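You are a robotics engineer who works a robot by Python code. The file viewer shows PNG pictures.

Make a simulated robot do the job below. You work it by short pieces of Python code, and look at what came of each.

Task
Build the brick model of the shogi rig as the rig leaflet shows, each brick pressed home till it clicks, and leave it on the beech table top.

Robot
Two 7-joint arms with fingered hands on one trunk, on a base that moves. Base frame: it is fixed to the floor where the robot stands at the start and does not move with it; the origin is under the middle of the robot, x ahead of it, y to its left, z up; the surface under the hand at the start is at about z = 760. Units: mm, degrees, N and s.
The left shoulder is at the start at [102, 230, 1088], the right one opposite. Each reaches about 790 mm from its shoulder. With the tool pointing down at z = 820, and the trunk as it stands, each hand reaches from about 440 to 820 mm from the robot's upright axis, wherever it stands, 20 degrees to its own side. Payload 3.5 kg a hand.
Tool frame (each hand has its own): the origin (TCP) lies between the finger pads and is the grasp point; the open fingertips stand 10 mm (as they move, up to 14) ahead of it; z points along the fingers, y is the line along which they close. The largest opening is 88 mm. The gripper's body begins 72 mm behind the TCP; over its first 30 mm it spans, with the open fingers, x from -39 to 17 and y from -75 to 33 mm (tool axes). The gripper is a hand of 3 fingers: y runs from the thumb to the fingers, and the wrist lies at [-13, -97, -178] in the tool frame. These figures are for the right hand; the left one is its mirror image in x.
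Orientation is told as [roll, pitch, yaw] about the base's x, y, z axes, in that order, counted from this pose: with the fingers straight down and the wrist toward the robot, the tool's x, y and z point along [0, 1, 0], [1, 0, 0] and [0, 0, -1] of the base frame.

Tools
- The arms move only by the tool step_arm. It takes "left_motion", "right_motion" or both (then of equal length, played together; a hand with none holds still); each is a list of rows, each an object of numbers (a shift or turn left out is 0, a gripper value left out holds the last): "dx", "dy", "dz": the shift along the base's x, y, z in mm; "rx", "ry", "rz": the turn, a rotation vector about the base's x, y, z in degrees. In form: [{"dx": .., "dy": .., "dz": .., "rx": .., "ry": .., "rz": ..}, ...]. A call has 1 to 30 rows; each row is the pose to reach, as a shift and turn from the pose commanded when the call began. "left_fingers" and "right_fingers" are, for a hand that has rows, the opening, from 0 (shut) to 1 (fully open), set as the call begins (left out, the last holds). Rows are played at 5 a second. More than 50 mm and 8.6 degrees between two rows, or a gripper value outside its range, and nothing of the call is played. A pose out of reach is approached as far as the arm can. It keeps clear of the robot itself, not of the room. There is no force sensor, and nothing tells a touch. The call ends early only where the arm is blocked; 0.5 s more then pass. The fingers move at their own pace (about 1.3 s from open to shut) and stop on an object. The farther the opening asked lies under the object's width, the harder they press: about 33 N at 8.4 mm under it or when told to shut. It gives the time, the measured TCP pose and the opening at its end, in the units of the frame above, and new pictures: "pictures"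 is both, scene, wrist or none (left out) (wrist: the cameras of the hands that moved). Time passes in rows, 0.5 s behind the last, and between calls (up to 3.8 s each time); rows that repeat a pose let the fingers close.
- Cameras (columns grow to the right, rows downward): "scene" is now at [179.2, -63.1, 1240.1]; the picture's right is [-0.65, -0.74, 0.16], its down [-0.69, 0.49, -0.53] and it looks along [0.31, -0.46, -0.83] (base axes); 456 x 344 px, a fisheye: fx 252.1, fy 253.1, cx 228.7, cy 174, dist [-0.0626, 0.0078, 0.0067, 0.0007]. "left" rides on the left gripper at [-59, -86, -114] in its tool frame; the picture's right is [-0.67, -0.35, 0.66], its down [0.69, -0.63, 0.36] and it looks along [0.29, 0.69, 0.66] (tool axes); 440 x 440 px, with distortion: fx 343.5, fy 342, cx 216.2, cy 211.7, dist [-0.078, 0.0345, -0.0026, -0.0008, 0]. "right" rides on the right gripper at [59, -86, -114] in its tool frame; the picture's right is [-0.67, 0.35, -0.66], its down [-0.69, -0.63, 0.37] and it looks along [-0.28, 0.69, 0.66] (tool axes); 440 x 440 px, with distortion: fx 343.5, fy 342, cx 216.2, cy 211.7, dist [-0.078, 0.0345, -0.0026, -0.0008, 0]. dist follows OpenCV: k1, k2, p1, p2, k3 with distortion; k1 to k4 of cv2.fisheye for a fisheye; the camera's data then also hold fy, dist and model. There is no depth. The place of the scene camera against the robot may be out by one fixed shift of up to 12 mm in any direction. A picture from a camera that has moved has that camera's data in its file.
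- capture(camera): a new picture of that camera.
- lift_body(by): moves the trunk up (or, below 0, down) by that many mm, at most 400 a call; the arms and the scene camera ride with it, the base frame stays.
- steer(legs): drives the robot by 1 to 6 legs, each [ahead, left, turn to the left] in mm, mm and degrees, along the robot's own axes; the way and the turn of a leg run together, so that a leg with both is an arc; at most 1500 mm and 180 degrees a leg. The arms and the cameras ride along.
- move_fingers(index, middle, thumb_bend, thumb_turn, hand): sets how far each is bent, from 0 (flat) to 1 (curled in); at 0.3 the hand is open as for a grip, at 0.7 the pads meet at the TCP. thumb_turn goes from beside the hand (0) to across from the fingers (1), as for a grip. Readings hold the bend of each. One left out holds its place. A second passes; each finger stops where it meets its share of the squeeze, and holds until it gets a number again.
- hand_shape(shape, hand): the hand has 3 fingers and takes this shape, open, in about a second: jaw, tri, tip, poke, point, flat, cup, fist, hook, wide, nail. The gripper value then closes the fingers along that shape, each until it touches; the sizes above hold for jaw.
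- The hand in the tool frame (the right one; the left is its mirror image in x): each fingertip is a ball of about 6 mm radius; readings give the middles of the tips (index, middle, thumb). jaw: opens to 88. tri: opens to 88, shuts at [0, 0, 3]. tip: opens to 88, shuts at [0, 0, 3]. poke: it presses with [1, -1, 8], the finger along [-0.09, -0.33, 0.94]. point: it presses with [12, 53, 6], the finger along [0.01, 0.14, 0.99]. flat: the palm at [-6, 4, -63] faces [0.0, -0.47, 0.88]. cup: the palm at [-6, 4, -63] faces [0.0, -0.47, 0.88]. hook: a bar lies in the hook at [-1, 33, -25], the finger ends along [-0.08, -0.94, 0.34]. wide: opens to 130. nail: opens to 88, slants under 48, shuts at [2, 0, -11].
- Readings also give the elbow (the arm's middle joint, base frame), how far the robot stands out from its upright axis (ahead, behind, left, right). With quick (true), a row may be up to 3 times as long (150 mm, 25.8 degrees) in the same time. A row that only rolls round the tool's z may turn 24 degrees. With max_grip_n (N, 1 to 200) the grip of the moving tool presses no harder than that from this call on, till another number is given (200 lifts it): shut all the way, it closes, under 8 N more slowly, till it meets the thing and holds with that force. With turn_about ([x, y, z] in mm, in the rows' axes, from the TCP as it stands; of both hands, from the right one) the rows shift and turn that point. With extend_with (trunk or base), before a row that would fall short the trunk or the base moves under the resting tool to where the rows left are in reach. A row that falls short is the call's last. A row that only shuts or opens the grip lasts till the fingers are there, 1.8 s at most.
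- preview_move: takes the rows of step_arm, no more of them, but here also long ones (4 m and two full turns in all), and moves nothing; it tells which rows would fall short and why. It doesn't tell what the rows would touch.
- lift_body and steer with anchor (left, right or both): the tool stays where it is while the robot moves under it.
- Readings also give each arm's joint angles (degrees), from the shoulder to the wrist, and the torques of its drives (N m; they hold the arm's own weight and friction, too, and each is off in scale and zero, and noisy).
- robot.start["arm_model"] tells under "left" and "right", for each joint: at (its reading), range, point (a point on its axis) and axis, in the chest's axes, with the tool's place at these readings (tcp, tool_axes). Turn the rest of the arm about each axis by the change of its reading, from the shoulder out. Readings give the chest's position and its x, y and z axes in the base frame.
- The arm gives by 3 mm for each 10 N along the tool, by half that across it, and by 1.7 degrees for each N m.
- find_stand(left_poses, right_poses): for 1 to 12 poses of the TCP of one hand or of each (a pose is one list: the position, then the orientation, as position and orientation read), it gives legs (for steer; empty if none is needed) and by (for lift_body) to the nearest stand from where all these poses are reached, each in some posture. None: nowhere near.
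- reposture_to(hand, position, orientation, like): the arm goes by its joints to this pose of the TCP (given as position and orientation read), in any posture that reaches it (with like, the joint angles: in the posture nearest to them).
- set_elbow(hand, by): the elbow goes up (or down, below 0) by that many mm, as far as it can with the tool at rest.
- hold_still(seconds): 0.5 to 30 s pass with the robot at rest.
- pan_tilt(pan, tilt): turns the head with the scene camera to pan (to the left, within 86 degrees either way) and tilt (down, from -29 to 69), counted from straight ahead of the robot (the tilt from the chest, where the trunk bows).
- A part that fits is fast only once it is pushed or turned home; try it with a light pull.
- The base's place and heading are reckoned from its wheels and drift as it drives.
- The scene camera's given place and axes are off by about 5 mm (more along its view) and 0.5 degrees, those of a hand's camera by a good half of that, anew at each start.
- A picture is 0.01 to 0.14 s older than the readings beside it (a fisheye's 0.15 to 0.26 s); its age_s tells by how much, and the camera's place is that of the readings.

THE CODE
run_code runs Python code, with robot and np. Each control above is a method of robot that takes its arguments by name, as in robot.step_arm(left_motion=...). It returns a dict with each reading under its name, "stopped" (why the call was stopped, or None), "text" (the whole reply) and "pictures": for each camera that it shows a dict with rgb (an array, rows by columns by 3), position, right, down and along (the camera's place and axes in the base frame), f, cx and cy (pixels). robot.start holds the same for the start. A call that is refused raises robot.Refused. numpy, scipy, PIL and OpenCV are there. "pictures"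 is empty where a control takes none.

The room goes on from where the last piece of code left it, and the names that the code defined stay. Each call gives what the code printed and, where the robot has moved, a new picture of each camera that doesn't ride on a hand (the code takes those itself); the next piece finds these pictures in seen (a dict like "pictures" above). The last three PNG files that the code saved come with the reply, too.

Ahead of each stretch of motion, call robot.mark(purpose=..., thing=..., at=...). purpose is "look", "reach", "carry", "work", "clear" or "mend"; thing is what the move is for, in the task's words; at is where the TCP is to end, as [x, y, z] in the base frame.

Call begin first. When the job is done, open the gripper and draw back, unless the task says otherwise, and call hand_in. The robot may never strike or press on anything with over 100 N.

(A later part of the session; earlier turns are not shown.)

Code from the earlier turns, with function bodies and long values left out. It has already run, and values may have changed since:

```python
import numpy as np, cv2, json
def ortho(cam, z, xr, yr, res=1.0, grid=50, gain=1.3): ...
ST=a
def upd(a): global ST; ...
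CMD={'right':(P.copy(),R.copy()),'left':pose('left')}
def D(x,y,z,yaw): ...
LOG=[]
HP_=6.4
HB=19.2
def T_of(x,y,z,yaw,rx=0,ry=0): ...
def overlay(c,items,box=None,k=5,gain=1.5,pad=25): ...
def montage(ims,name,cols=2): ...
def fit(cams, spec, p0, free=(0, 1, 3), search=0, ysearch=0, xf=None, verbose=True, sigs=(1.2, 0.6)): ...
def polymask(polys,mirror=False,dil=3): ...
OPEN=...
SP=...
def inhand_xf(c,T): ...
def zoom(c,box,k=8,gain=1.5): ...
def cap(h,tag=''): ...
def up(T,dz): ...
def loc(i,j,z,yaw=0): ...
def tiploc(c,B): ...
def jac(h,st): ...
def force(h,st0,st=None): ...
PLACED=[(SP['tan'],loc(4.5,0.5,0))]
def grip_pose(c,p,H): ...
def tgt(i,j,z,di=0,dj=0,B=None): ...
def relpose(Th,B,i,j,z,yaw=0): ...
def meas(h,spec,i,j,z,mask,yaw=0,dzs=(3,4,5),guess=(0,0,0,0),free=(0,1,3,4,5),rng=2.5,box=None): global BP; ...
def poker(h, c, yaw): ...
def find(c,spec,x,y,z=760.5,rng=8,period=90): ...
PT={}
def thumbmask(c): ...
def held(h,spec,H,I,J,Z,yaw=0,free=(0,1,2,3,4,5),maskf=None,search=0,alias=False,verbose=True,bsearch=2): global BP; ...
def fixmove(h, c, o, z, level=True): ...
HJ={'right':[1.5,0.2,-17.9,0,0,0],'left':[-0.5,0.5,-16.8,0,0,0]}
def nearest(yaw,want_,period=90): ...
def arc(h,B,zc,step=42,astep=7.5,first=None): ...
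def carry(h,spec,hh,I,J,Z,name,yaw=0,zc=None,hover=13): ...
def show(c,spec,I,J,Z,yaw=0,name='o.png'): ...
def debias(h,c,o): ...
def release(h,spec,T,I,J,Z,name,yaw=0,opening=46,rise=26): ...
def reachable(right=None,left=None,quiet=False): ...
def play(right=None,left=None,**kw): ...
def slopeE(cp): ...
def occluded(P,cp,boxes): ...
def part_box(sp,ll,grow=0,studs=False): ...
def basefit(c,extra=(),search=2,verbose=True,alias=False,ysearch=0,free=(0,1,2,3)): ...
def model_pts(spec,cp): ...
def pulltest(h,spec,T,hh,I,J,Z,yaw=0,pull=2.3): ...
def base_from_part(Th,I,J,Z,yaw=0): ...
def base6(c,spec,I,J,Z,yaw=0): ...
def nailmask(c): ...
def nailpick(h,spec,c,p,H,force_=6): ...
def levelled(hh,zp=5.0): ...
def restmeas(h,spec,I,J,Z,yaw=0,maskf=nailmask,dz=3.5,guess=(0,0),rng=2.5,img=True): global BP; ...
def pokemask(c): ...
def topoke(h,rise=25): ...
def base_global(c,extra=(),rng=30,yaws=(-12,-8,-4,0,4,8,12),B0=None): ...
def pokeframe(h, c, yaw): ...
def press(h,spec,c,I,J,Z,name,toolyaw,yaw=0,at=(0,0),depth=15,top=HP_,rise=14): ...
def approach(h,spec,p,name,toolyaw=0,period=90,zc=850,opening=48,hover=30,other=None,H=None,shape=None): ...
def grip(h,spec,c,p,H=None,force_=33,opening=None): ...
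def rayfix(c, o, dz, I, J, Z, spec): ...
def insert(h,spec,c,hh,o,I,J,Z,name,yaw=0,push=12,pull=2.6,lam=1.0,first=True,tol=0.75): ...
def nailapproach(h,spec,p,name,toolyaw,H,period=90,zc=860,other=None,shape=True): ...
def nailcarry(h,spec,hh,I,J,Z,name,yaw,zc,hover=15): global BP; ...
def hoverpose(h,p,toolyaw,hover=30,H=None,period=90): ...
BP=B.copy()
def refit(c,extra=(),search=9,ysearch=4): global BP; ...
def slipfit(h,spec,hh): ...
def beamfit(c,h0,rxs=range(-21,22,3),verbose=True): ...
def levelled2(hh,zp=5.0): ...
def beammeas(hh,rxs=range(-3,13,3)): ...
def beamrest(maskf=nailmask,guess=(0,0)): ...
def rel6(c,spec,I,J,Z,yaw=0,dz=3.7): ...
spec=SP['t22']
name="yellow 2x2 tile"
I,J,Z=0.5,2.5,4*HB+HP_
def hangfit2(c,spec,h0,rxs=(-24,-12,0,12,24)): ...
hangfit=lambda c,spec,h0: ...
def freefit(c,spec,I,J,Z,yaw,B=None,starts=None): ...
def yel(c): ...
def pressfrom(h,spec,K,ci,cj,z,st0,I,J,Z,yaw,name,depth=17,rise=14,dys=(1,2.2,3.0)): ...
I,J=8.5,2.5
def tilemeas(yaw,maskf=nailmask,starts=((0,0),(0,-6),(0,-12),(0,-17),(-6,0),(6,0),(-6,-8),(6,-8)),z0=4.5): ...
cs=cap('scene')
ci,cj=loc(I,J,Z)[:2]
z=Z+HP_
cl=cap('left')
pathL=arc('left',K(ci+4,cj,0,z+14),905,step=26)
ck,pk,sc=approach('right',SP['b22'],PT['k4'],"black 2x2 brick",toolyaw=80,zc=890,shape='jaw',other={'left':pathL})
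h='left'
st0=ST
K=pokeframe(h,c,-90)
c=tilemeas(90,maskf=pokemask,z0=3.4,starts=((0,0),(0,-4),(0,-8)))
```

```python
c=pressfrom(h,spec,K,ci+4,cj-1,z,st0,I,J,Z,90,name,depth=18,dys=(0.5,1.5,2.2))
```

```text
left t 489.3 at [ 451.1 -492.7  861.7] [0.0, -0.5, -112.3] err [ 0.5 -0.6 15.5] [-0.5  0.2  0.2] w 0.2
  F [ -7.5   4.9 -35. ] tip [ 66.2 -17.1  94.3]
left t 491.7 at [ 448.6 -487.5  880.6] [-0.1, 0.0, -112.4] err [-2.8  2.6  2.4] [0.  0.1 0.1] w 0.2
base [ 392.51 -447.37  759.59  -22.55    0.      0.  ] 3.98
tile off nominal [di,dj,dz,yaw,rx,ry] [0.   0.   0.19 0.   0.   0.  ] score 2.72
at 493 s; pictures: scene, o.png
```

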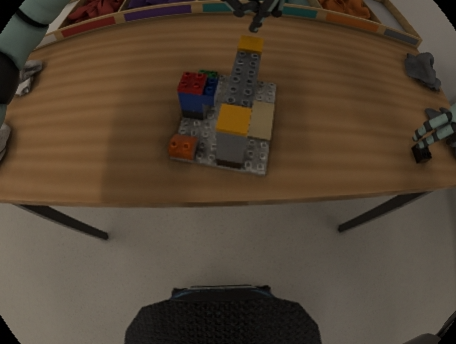

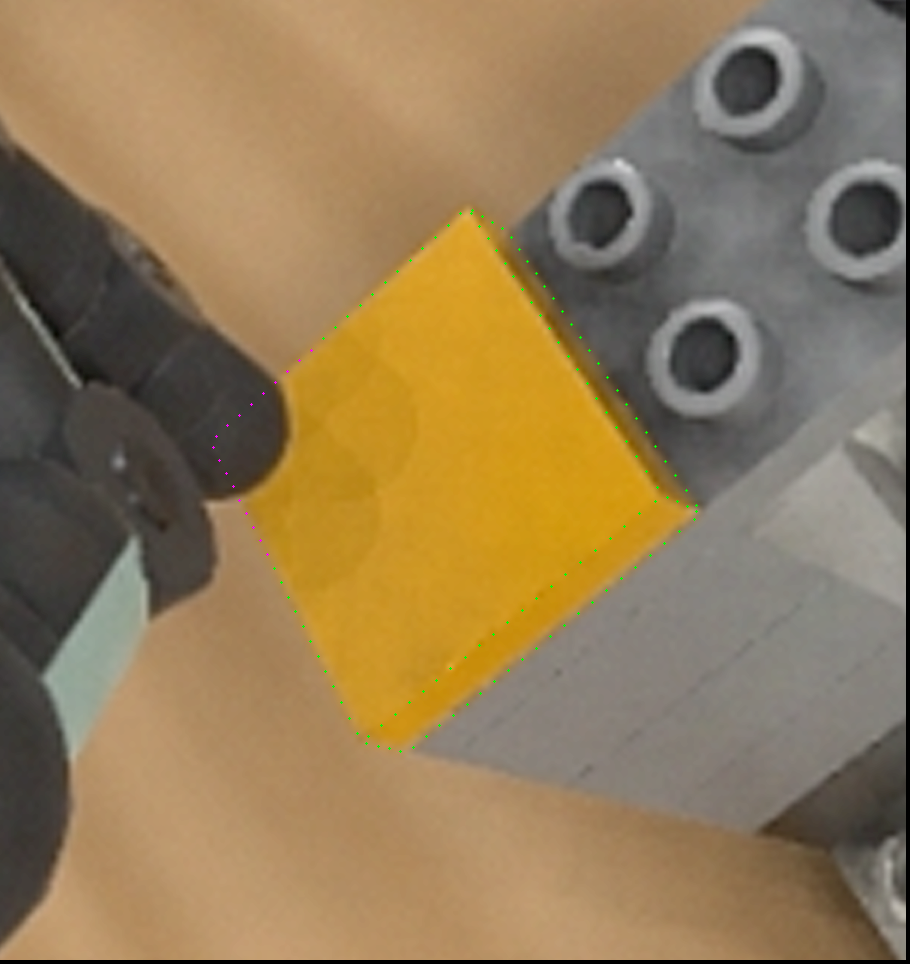

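```python
PLACED.append((spec,loc(I,J,Z,90)));BP[2]=760
h='right';spec=SP['b22'];name="black 2x2 brick";I,J,Z=4.5,2.5,4*HB+HP_
ck=cap(h);ck['mask']=polymask(OPEN,False,dil=6);pk=fit([ck],spec,pk,free=(0,1,2,3),search=2)
Tg=grip_pose(ck,pk,HJ[h]);d=CMD[h][0][2]-Tg[0][2]
pathL=arc('left',D(440,-285,905,-112),915,step=40);print(len(pathL))
robot.mark(purpose="reach",thing=name,at=list(Tg[0]))
play(right=[up(Tg,d*0.8),up(Tg,d*0.55),up(Tg,d*0.3),up(Tg,4),up(Tg,1),Tg],left=pathL,rf=50/88)
play(right=[Tg]*2,rf=0,max_grip_n=33)
c=cap(h);c['mask']=thumbmask(c);hh=fit([c],spec,HJ[h],free=(0,1,2,3),xf=inhand_xf,search=3)
assert ST['right_grip_width']>15 and fit.score>1.8
hh[3]=-0.5
c,hh,o=carry(h,spec,hh,I,J,Z,name,yaw=90,zc=935)
show(c,spec,I,J,Z,90)
```

```text
2x2 [ 277.2  -779.9   758.65   85.39    0.      0.  ] score 3.56 n 277
7
right t 497.3 at [ 277.5 -778.6  776.6] [-0.2, -0.1, 85.5] err [ 1.2  1.8 -0.8] [ 0.2 -0.4 -0.1] w 49.8
left t 497.3 at [ 440.  -283.   908.4] [-0.1, -0.3, -111.9] err [0.  2.  3.4] [-0.2  0.2  0.1] w 0.2
right t 498.9 at [ 277.5 -778.4  776.7] [-0.2, 0.0, 85.5] err [ 1.2  2.  -0.7] [ 0.1 -0.3 -0.1] w 21.2
2x2 [  0.9    0.36 -16.96  -0.61   0.     0.  ] score 3.37 n 221
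right t 502.7 at [ 387.8 -462.2  877. ] [0.0, 0.1, 68.3] err [ 2.4  1.9 -2.6] [-0.1  0.   0.4] w 19.6
base [ 392.83 -447.43  759.36  -22.34    0.      0.  ] 3.65
  in hand [  0.77  -1.58 -16.86   3.06  -0.98   0.76] 3.13 | off [ 1.79  0.29 10.19  3.75 -0.78 -0.95]
at 503 s; pictures: scene, o.png
```

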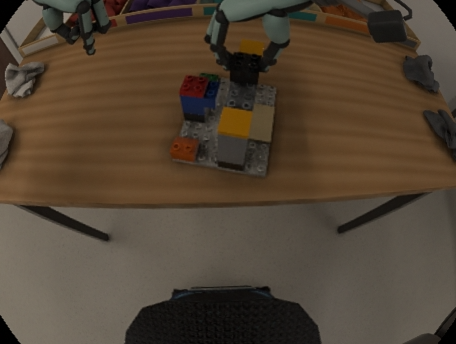

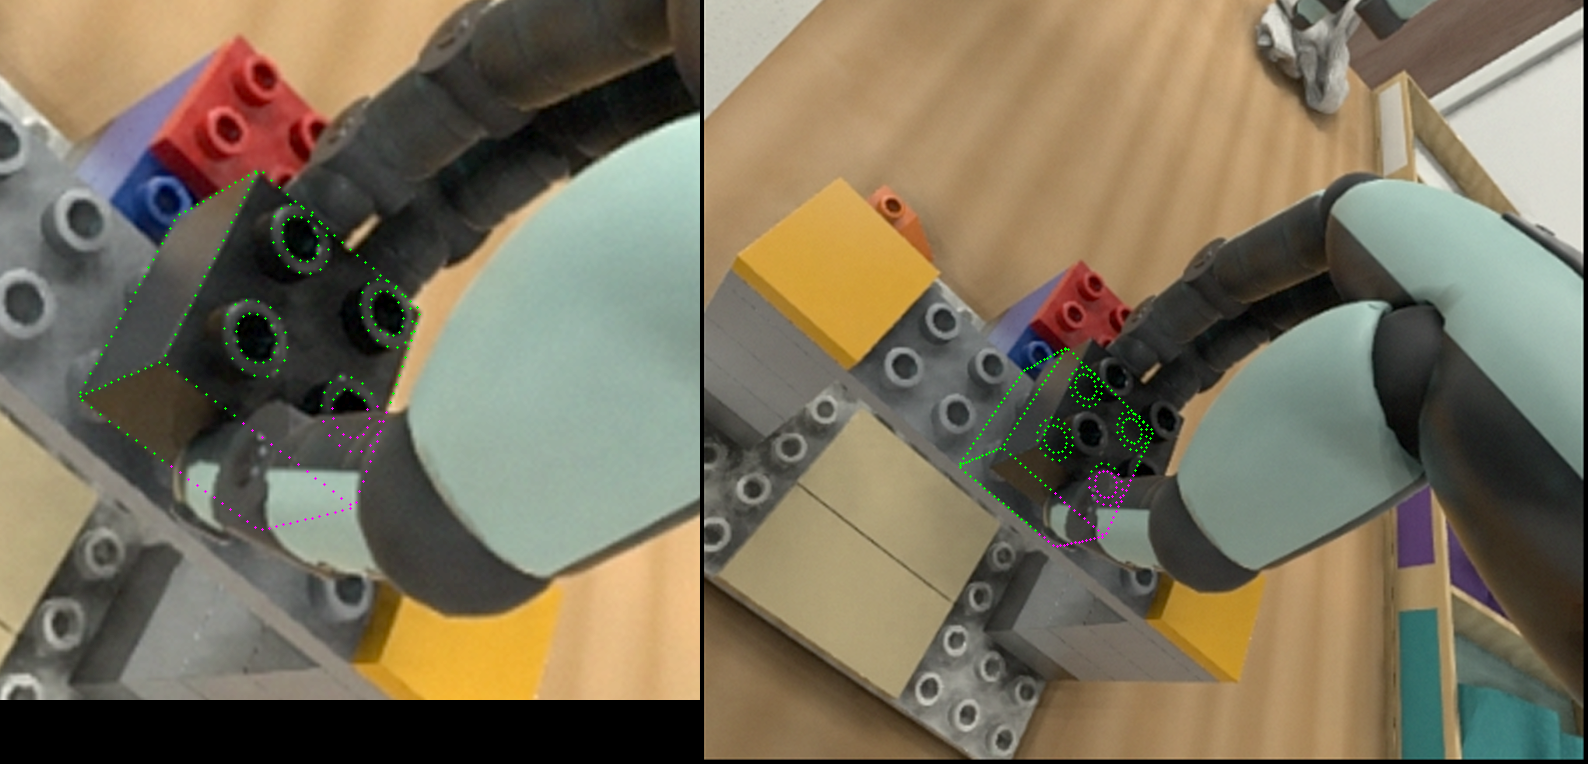

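```python
c,hh,o,T=insert(h,spec,c,hh,o,I,J,Z,name,yaw=90,lam=0.7,push=12)
show(c,spec,I,J,Z,90)
```

```text
right t 504.2 at [ 384.4 -461.8  872.6] [-0.1, 0.1, 64.5] err [ 0.3  1.4 -1.6] [-0.1 -0.   0.3] w 19.9
  in hand [  0.88  -0.87 -17.11   3.23  -0.59   0.51] 3.13 | off [-1.44 -0.07  6.24  0.22 -0.51 -0.56]
   true off [-1.82 -0.56  6.94  0.22 -0.51 -0.56]
right t 505.1 at [ 387.2 -461.8  870.8] [0.0, 0.0, 64.1] err [1.2 1.6 2.1] [-0.  -0.   0.1] w 19.9
  in hand [  0.27   0.78 -16.38  -1.85   0.15   0.06] 2.87 | off [-0.83 -0.9   3.34 -5.34  0.01  0.22]
   at rest [-0.91 -1.01  3.5  -5.34  0.01  0.22] F [ 1.3  3.1 -7.8]
right t 506.4 at [ 387.3 -463.2  868.3] [-0.3, 0.0, 69.6] err [-0.  -0.4 -0.4] [-0.1 -0.3  0.3] w 19.4
  in hand [  0.35   0.81 -16.66  -2.18   0.79   0.42] 3.08 | off [ 0.33  0.86  2.25  0.19 -0.37  0.51]
   at rest [-0.26 -0.08  3.5   0.19 -0.37  0.51] F [-0.   0.9 -3.7]
right t 507.4 at [ 387.2 -461.   863. ] [-0.5, -0.3, 69.4] err [-0.1  1.8  7.8] [ 0.1 -0.6  0.1] w 20.8
  in hand [ -0.51   0.21 -14.63  -1.91   0.74   0.42] 3.26 | off [ 0.29  0.55 -0.82  0.3  -0.04  0.28]
   pressed dz -0.09 F [ -2.4   1.6 -24.9]
right t 508.4 at [ 388.  -460.5  867.8] [-0.3, 0.1, 69.5] err [ 0.7  2.3 -2. ] [-0.2 -0.2  0.2] w 20.1
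   base6 [ 3.9256e+02 -4.5034e+02  7.6189e+02 -2.2220e+01 -1.1900e+00  2.0000e-02] 3.69
   pulled dz 0.03 tool rose 4.8
at 509 s; pictures: scene, o.png
```

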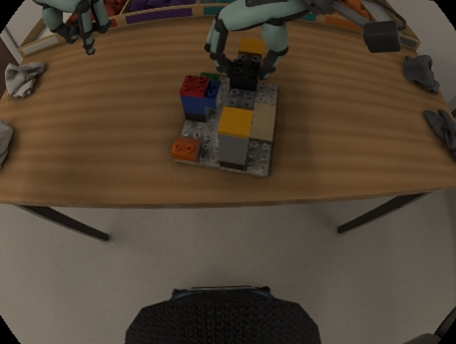

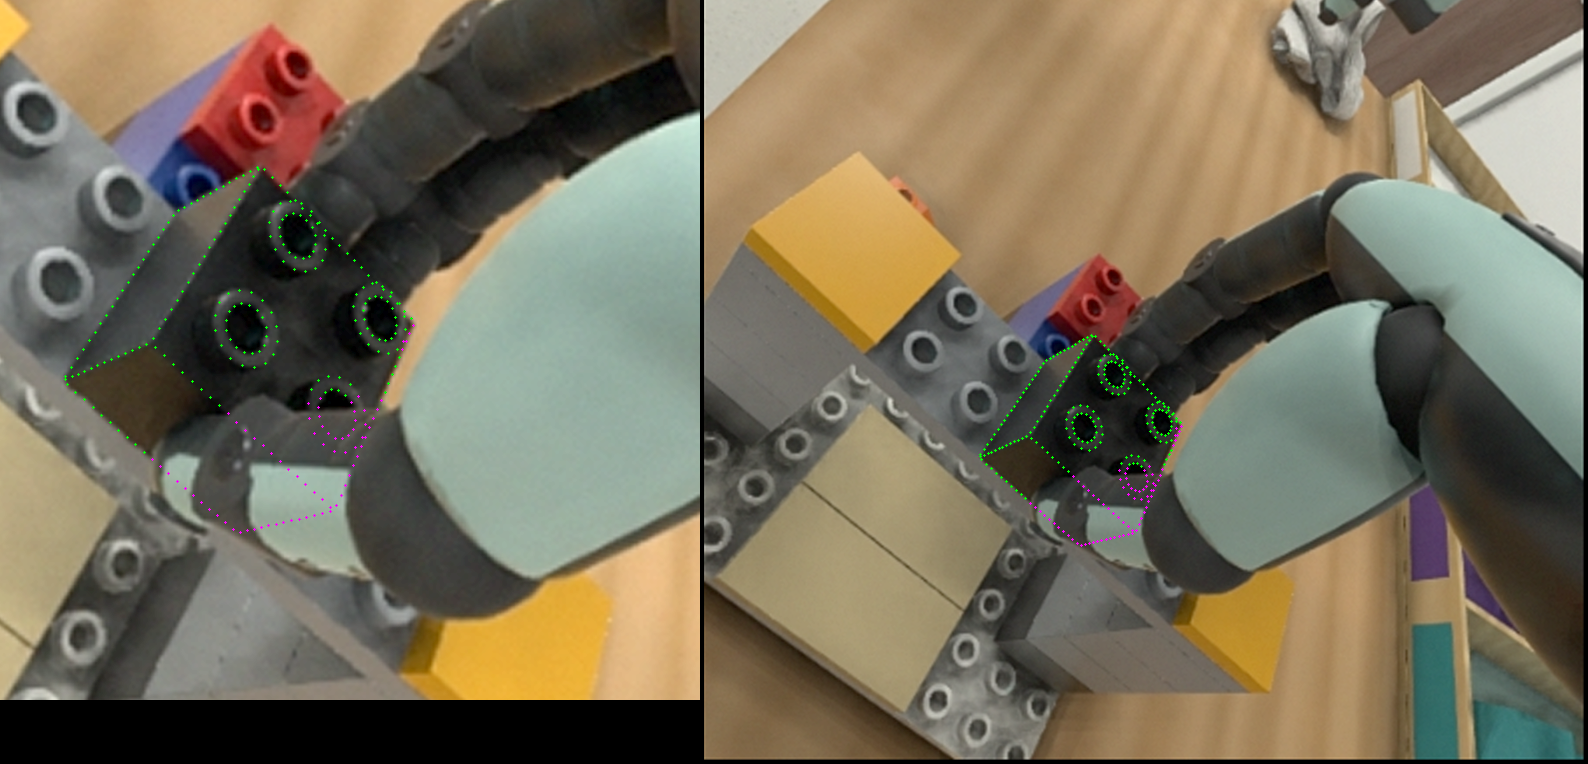

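```python
release(h,spec,up(T,0.0),I,J,Z,name,yaw=90,opening=46,rise=36)
cA=cap(h)
Tr=D(350,-600,915,BP[3]+90)
robot.mark(purpose="clear",thing="shogi rig model",at=list(Tr[0]))
play(right=arc(h,Tr,925,step=35),rf=1.0,max_grip_n=200)
upd(robot.hand_shape(shape='jaw',hand='left'))
cR=cap('right');cL=cap('left');cs=cap('scene')
BP[2]=760;B=refit(cA,search=5,ysearch=0)
montage([zoom(cR,(0,0,440,440),k=2.2,gain=1.5),zoom(cL,(0,0,440,440),k=2.2,gain=1.5)],'o.png')
montage([zoom(cs,(150,15,310,190),k=6,gain=1.7)],'o2.png',cols=1)
print(ST['left_grip_width'],ST['right_grip_width'])
```

```text
right t 509.4 at [ 388.7 -461.5  865.2] [-0.3, -0.1, 69.5] err [ 1.4  1.3 -1. ] [-0.  -0.3  0.2] w 20.1
right t 511.7 at [ 387.1 -461.9  900.6] [-0.2, 0.1, 69.5] err [-0.2  0.9 -2.6] [-0.2 -0.2  0.2] w 45.3
right t 513.9 at [ 349.7 -599.3  913.9] [-0.4, 0.0, 68.0] err [-0.3  0.7 -1.1] [-0.2 -0.4  0.2] w 87.4
base [ 391.59 -448.75  760.35  -22.2     0.      0.  ] 3.66
80.4 87.4
at 515 s; pictures: scene, o.png, o2.png
```

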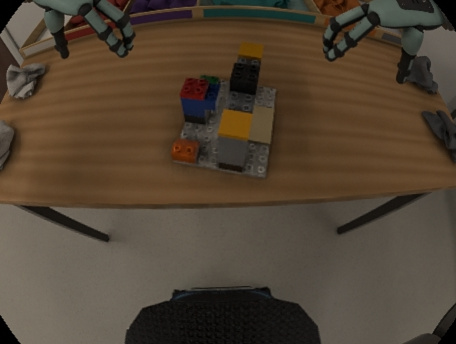

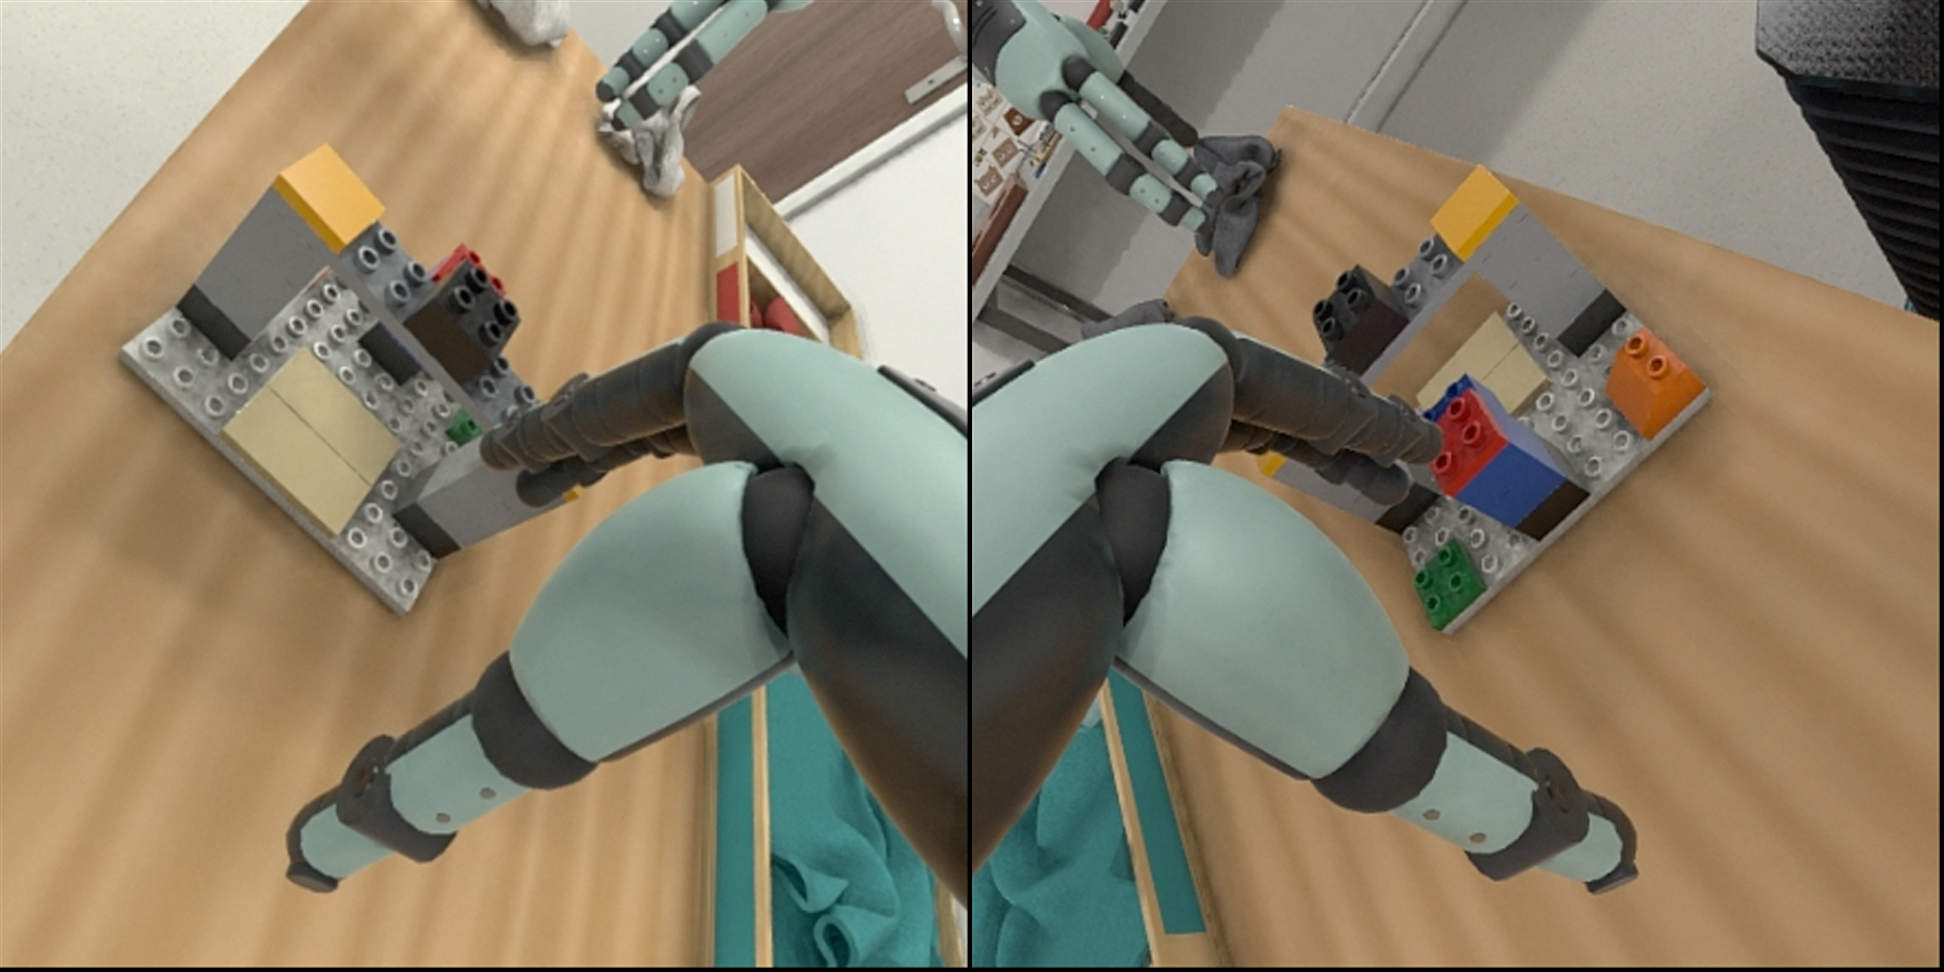

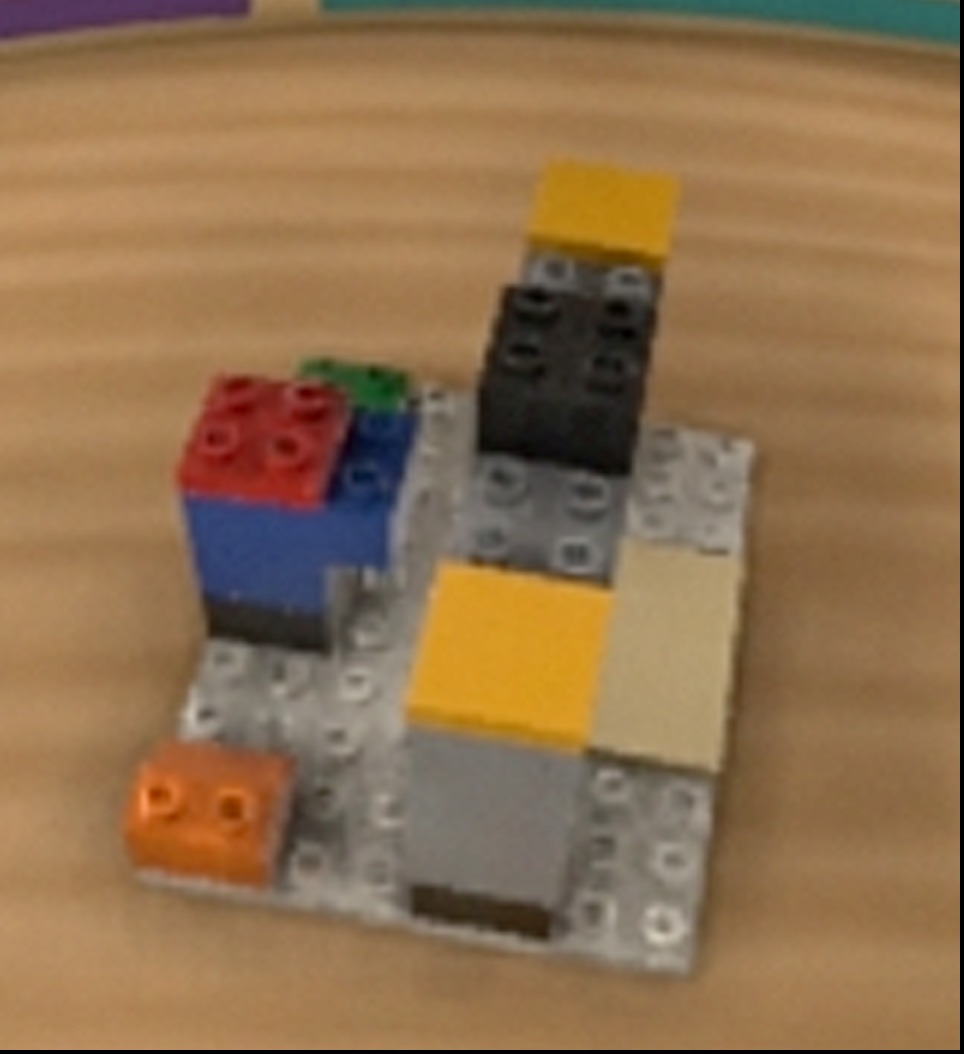

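```python
for cc in (cR,cL):
    cc['mask']=polymask(OPEN,cc['hand']=='left',dil=6)
    BP[:]=[391.6,-448.7,760,-22.2,0,0];B=refit(cc,search=4,ysearch=0)
    B6=fit([cc],SP['model'],B,free=(0,1,2,3,4,5),verbose=False,sigs=(0.9,0.6));print(cc['hand'],B6.round(2),'%.2f'%fit.score);cc['B']=B6
montage([overlay(cR,[(SP['model'],T_of(*cR['B']))],box=(45,55,285,295),k=4,gain=1.7),overlay(cL,[(SP['model'],T_of(*cL['B']))],box=(115,60,355,300),k=4,gain=1.7)],'o.png')
import os,glob
print(sorted([(round(os.path.getmtime(f)),f) for f in glob.glob('*.png')])[:60])
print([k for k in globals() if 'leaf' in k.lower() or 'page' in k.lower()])
```

```text
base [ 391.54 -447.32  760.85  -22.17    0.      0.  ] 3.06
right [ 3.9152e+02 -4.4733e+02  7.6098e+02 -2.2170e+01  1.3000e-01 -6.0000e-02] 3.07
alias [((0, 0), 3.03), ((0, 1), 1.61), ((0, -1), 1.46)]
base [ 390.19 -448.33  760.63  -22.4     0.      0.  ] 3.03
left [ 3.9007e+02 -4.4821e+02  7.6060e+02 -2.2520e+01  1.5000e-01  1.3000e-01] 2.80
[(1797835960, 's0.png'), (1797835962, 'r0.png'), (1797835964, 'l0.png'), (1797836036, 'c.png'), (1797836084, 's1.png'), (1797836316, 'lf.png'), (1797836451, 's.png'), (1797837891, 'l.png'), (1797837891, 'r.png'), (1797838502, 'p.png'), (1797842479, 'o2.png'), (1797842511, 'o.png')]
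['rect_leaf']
at 515 s; pictures: o.png
```

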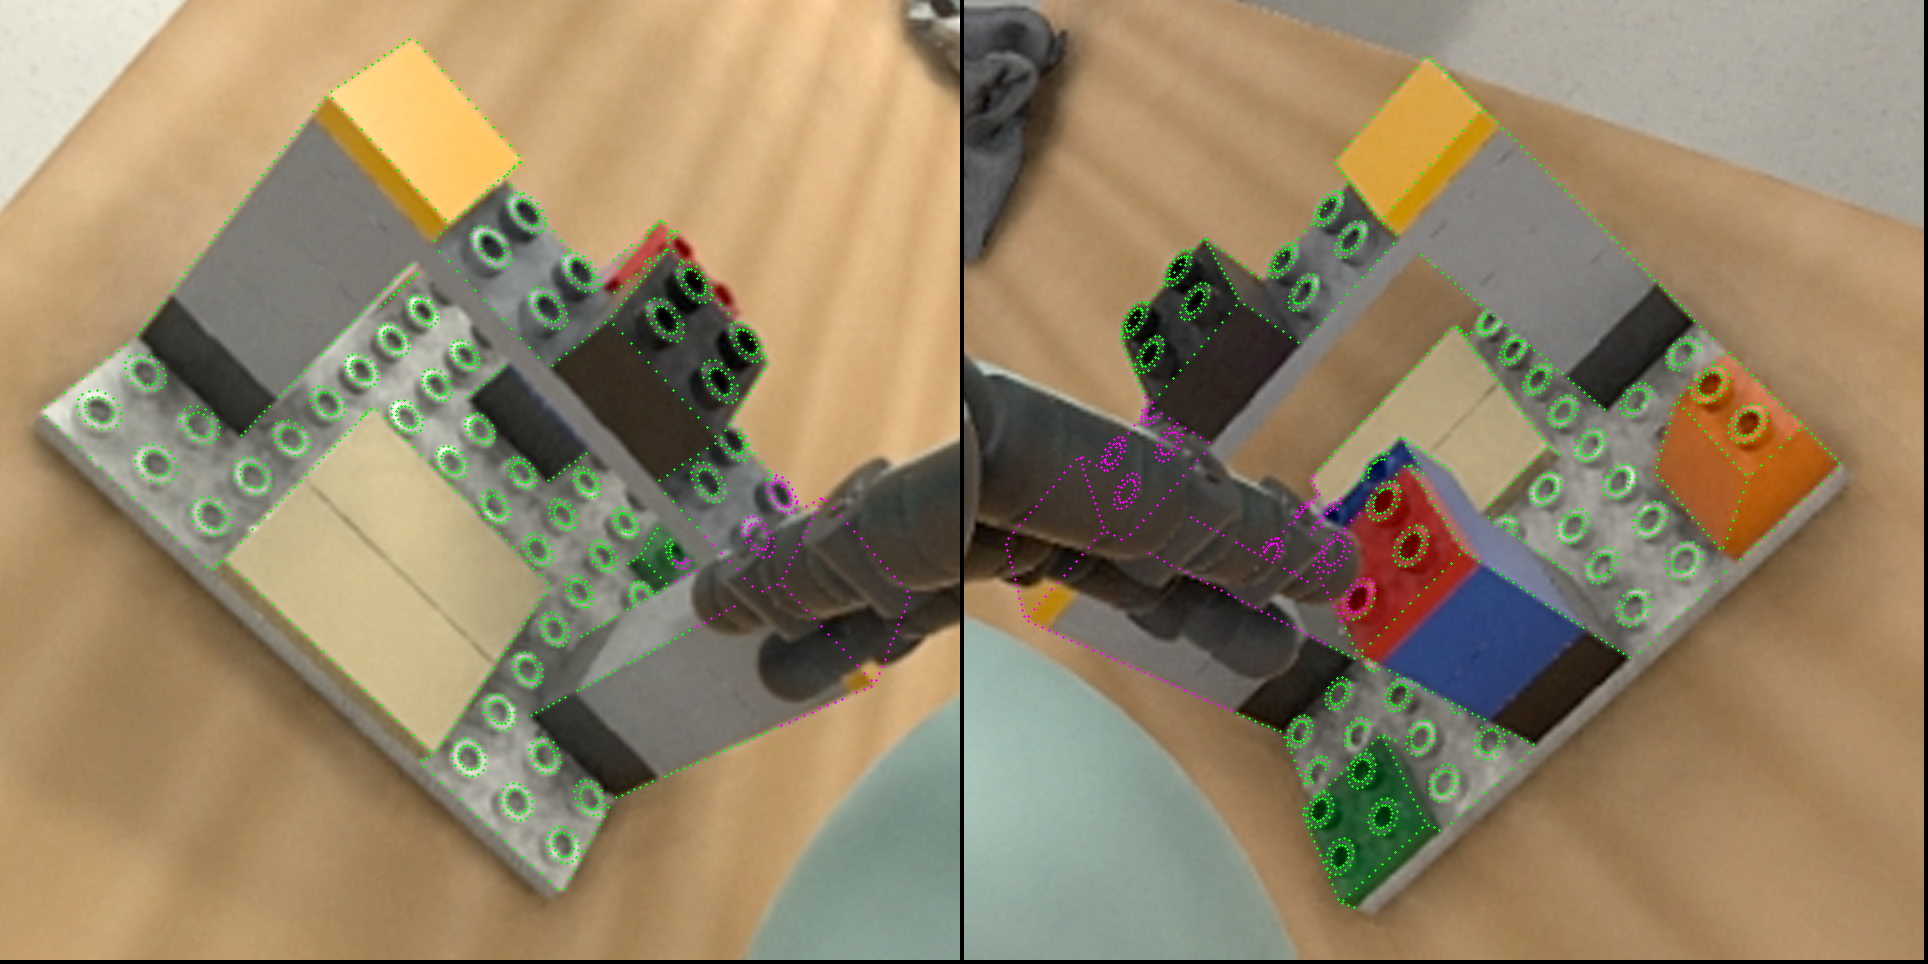

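```python
from PIL import Image
im=Image.open('lf.png');print(im.size);im.thumbnail((1900,1900));im.save('o.png')
a=ortho(LOG[51],765,(150,800),(-1050,150),res=1.0,grid=100);b=ortho(cs,765,(150,800),(-1050,150),res=1.0,grid=100)
montage([a,b],'o2.png',cols=1)
```

```text
(1148, 1373)
at 515 s; pictures: o.png, o2.png
```

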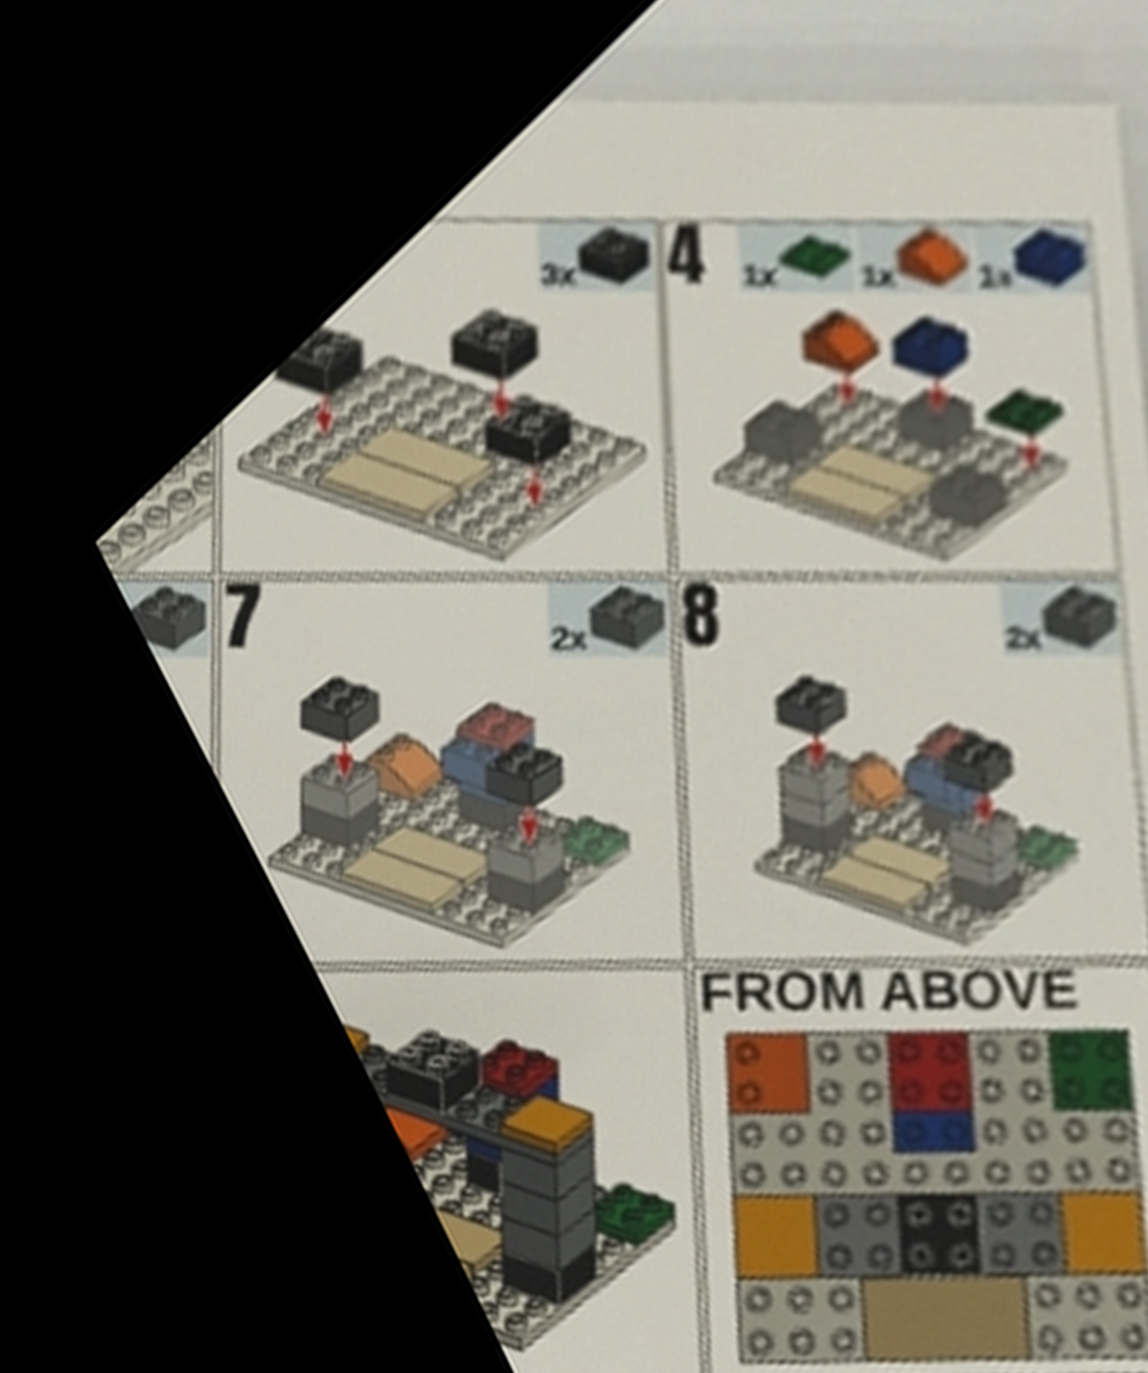

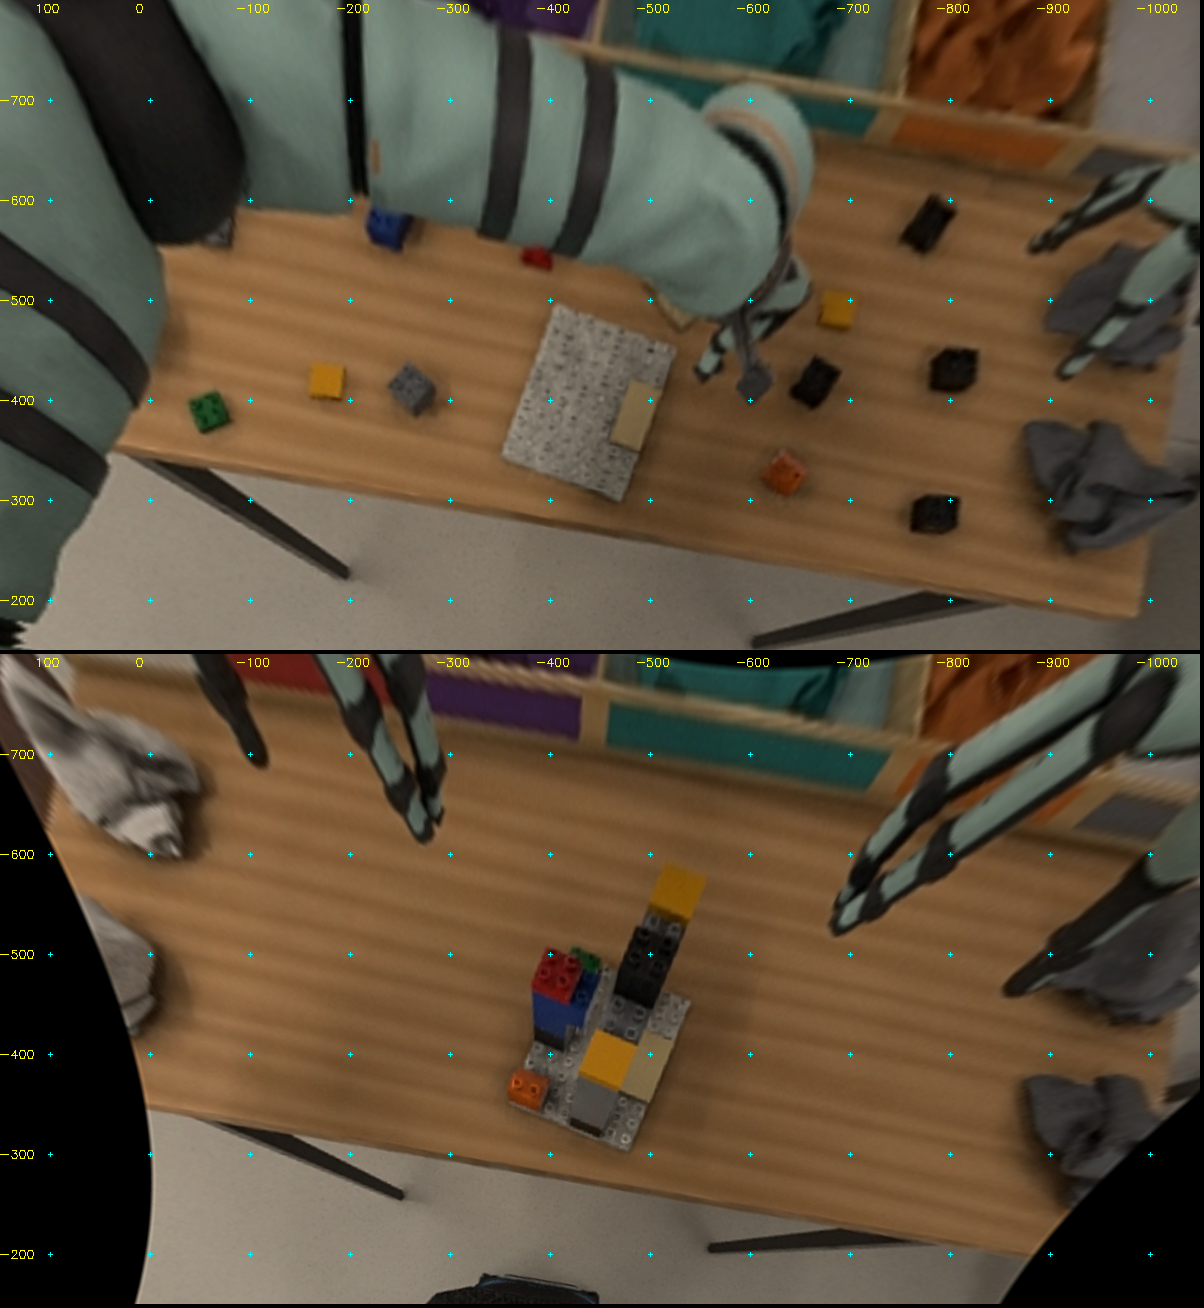

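Request:
hand_in()

```text
Handed in.
```

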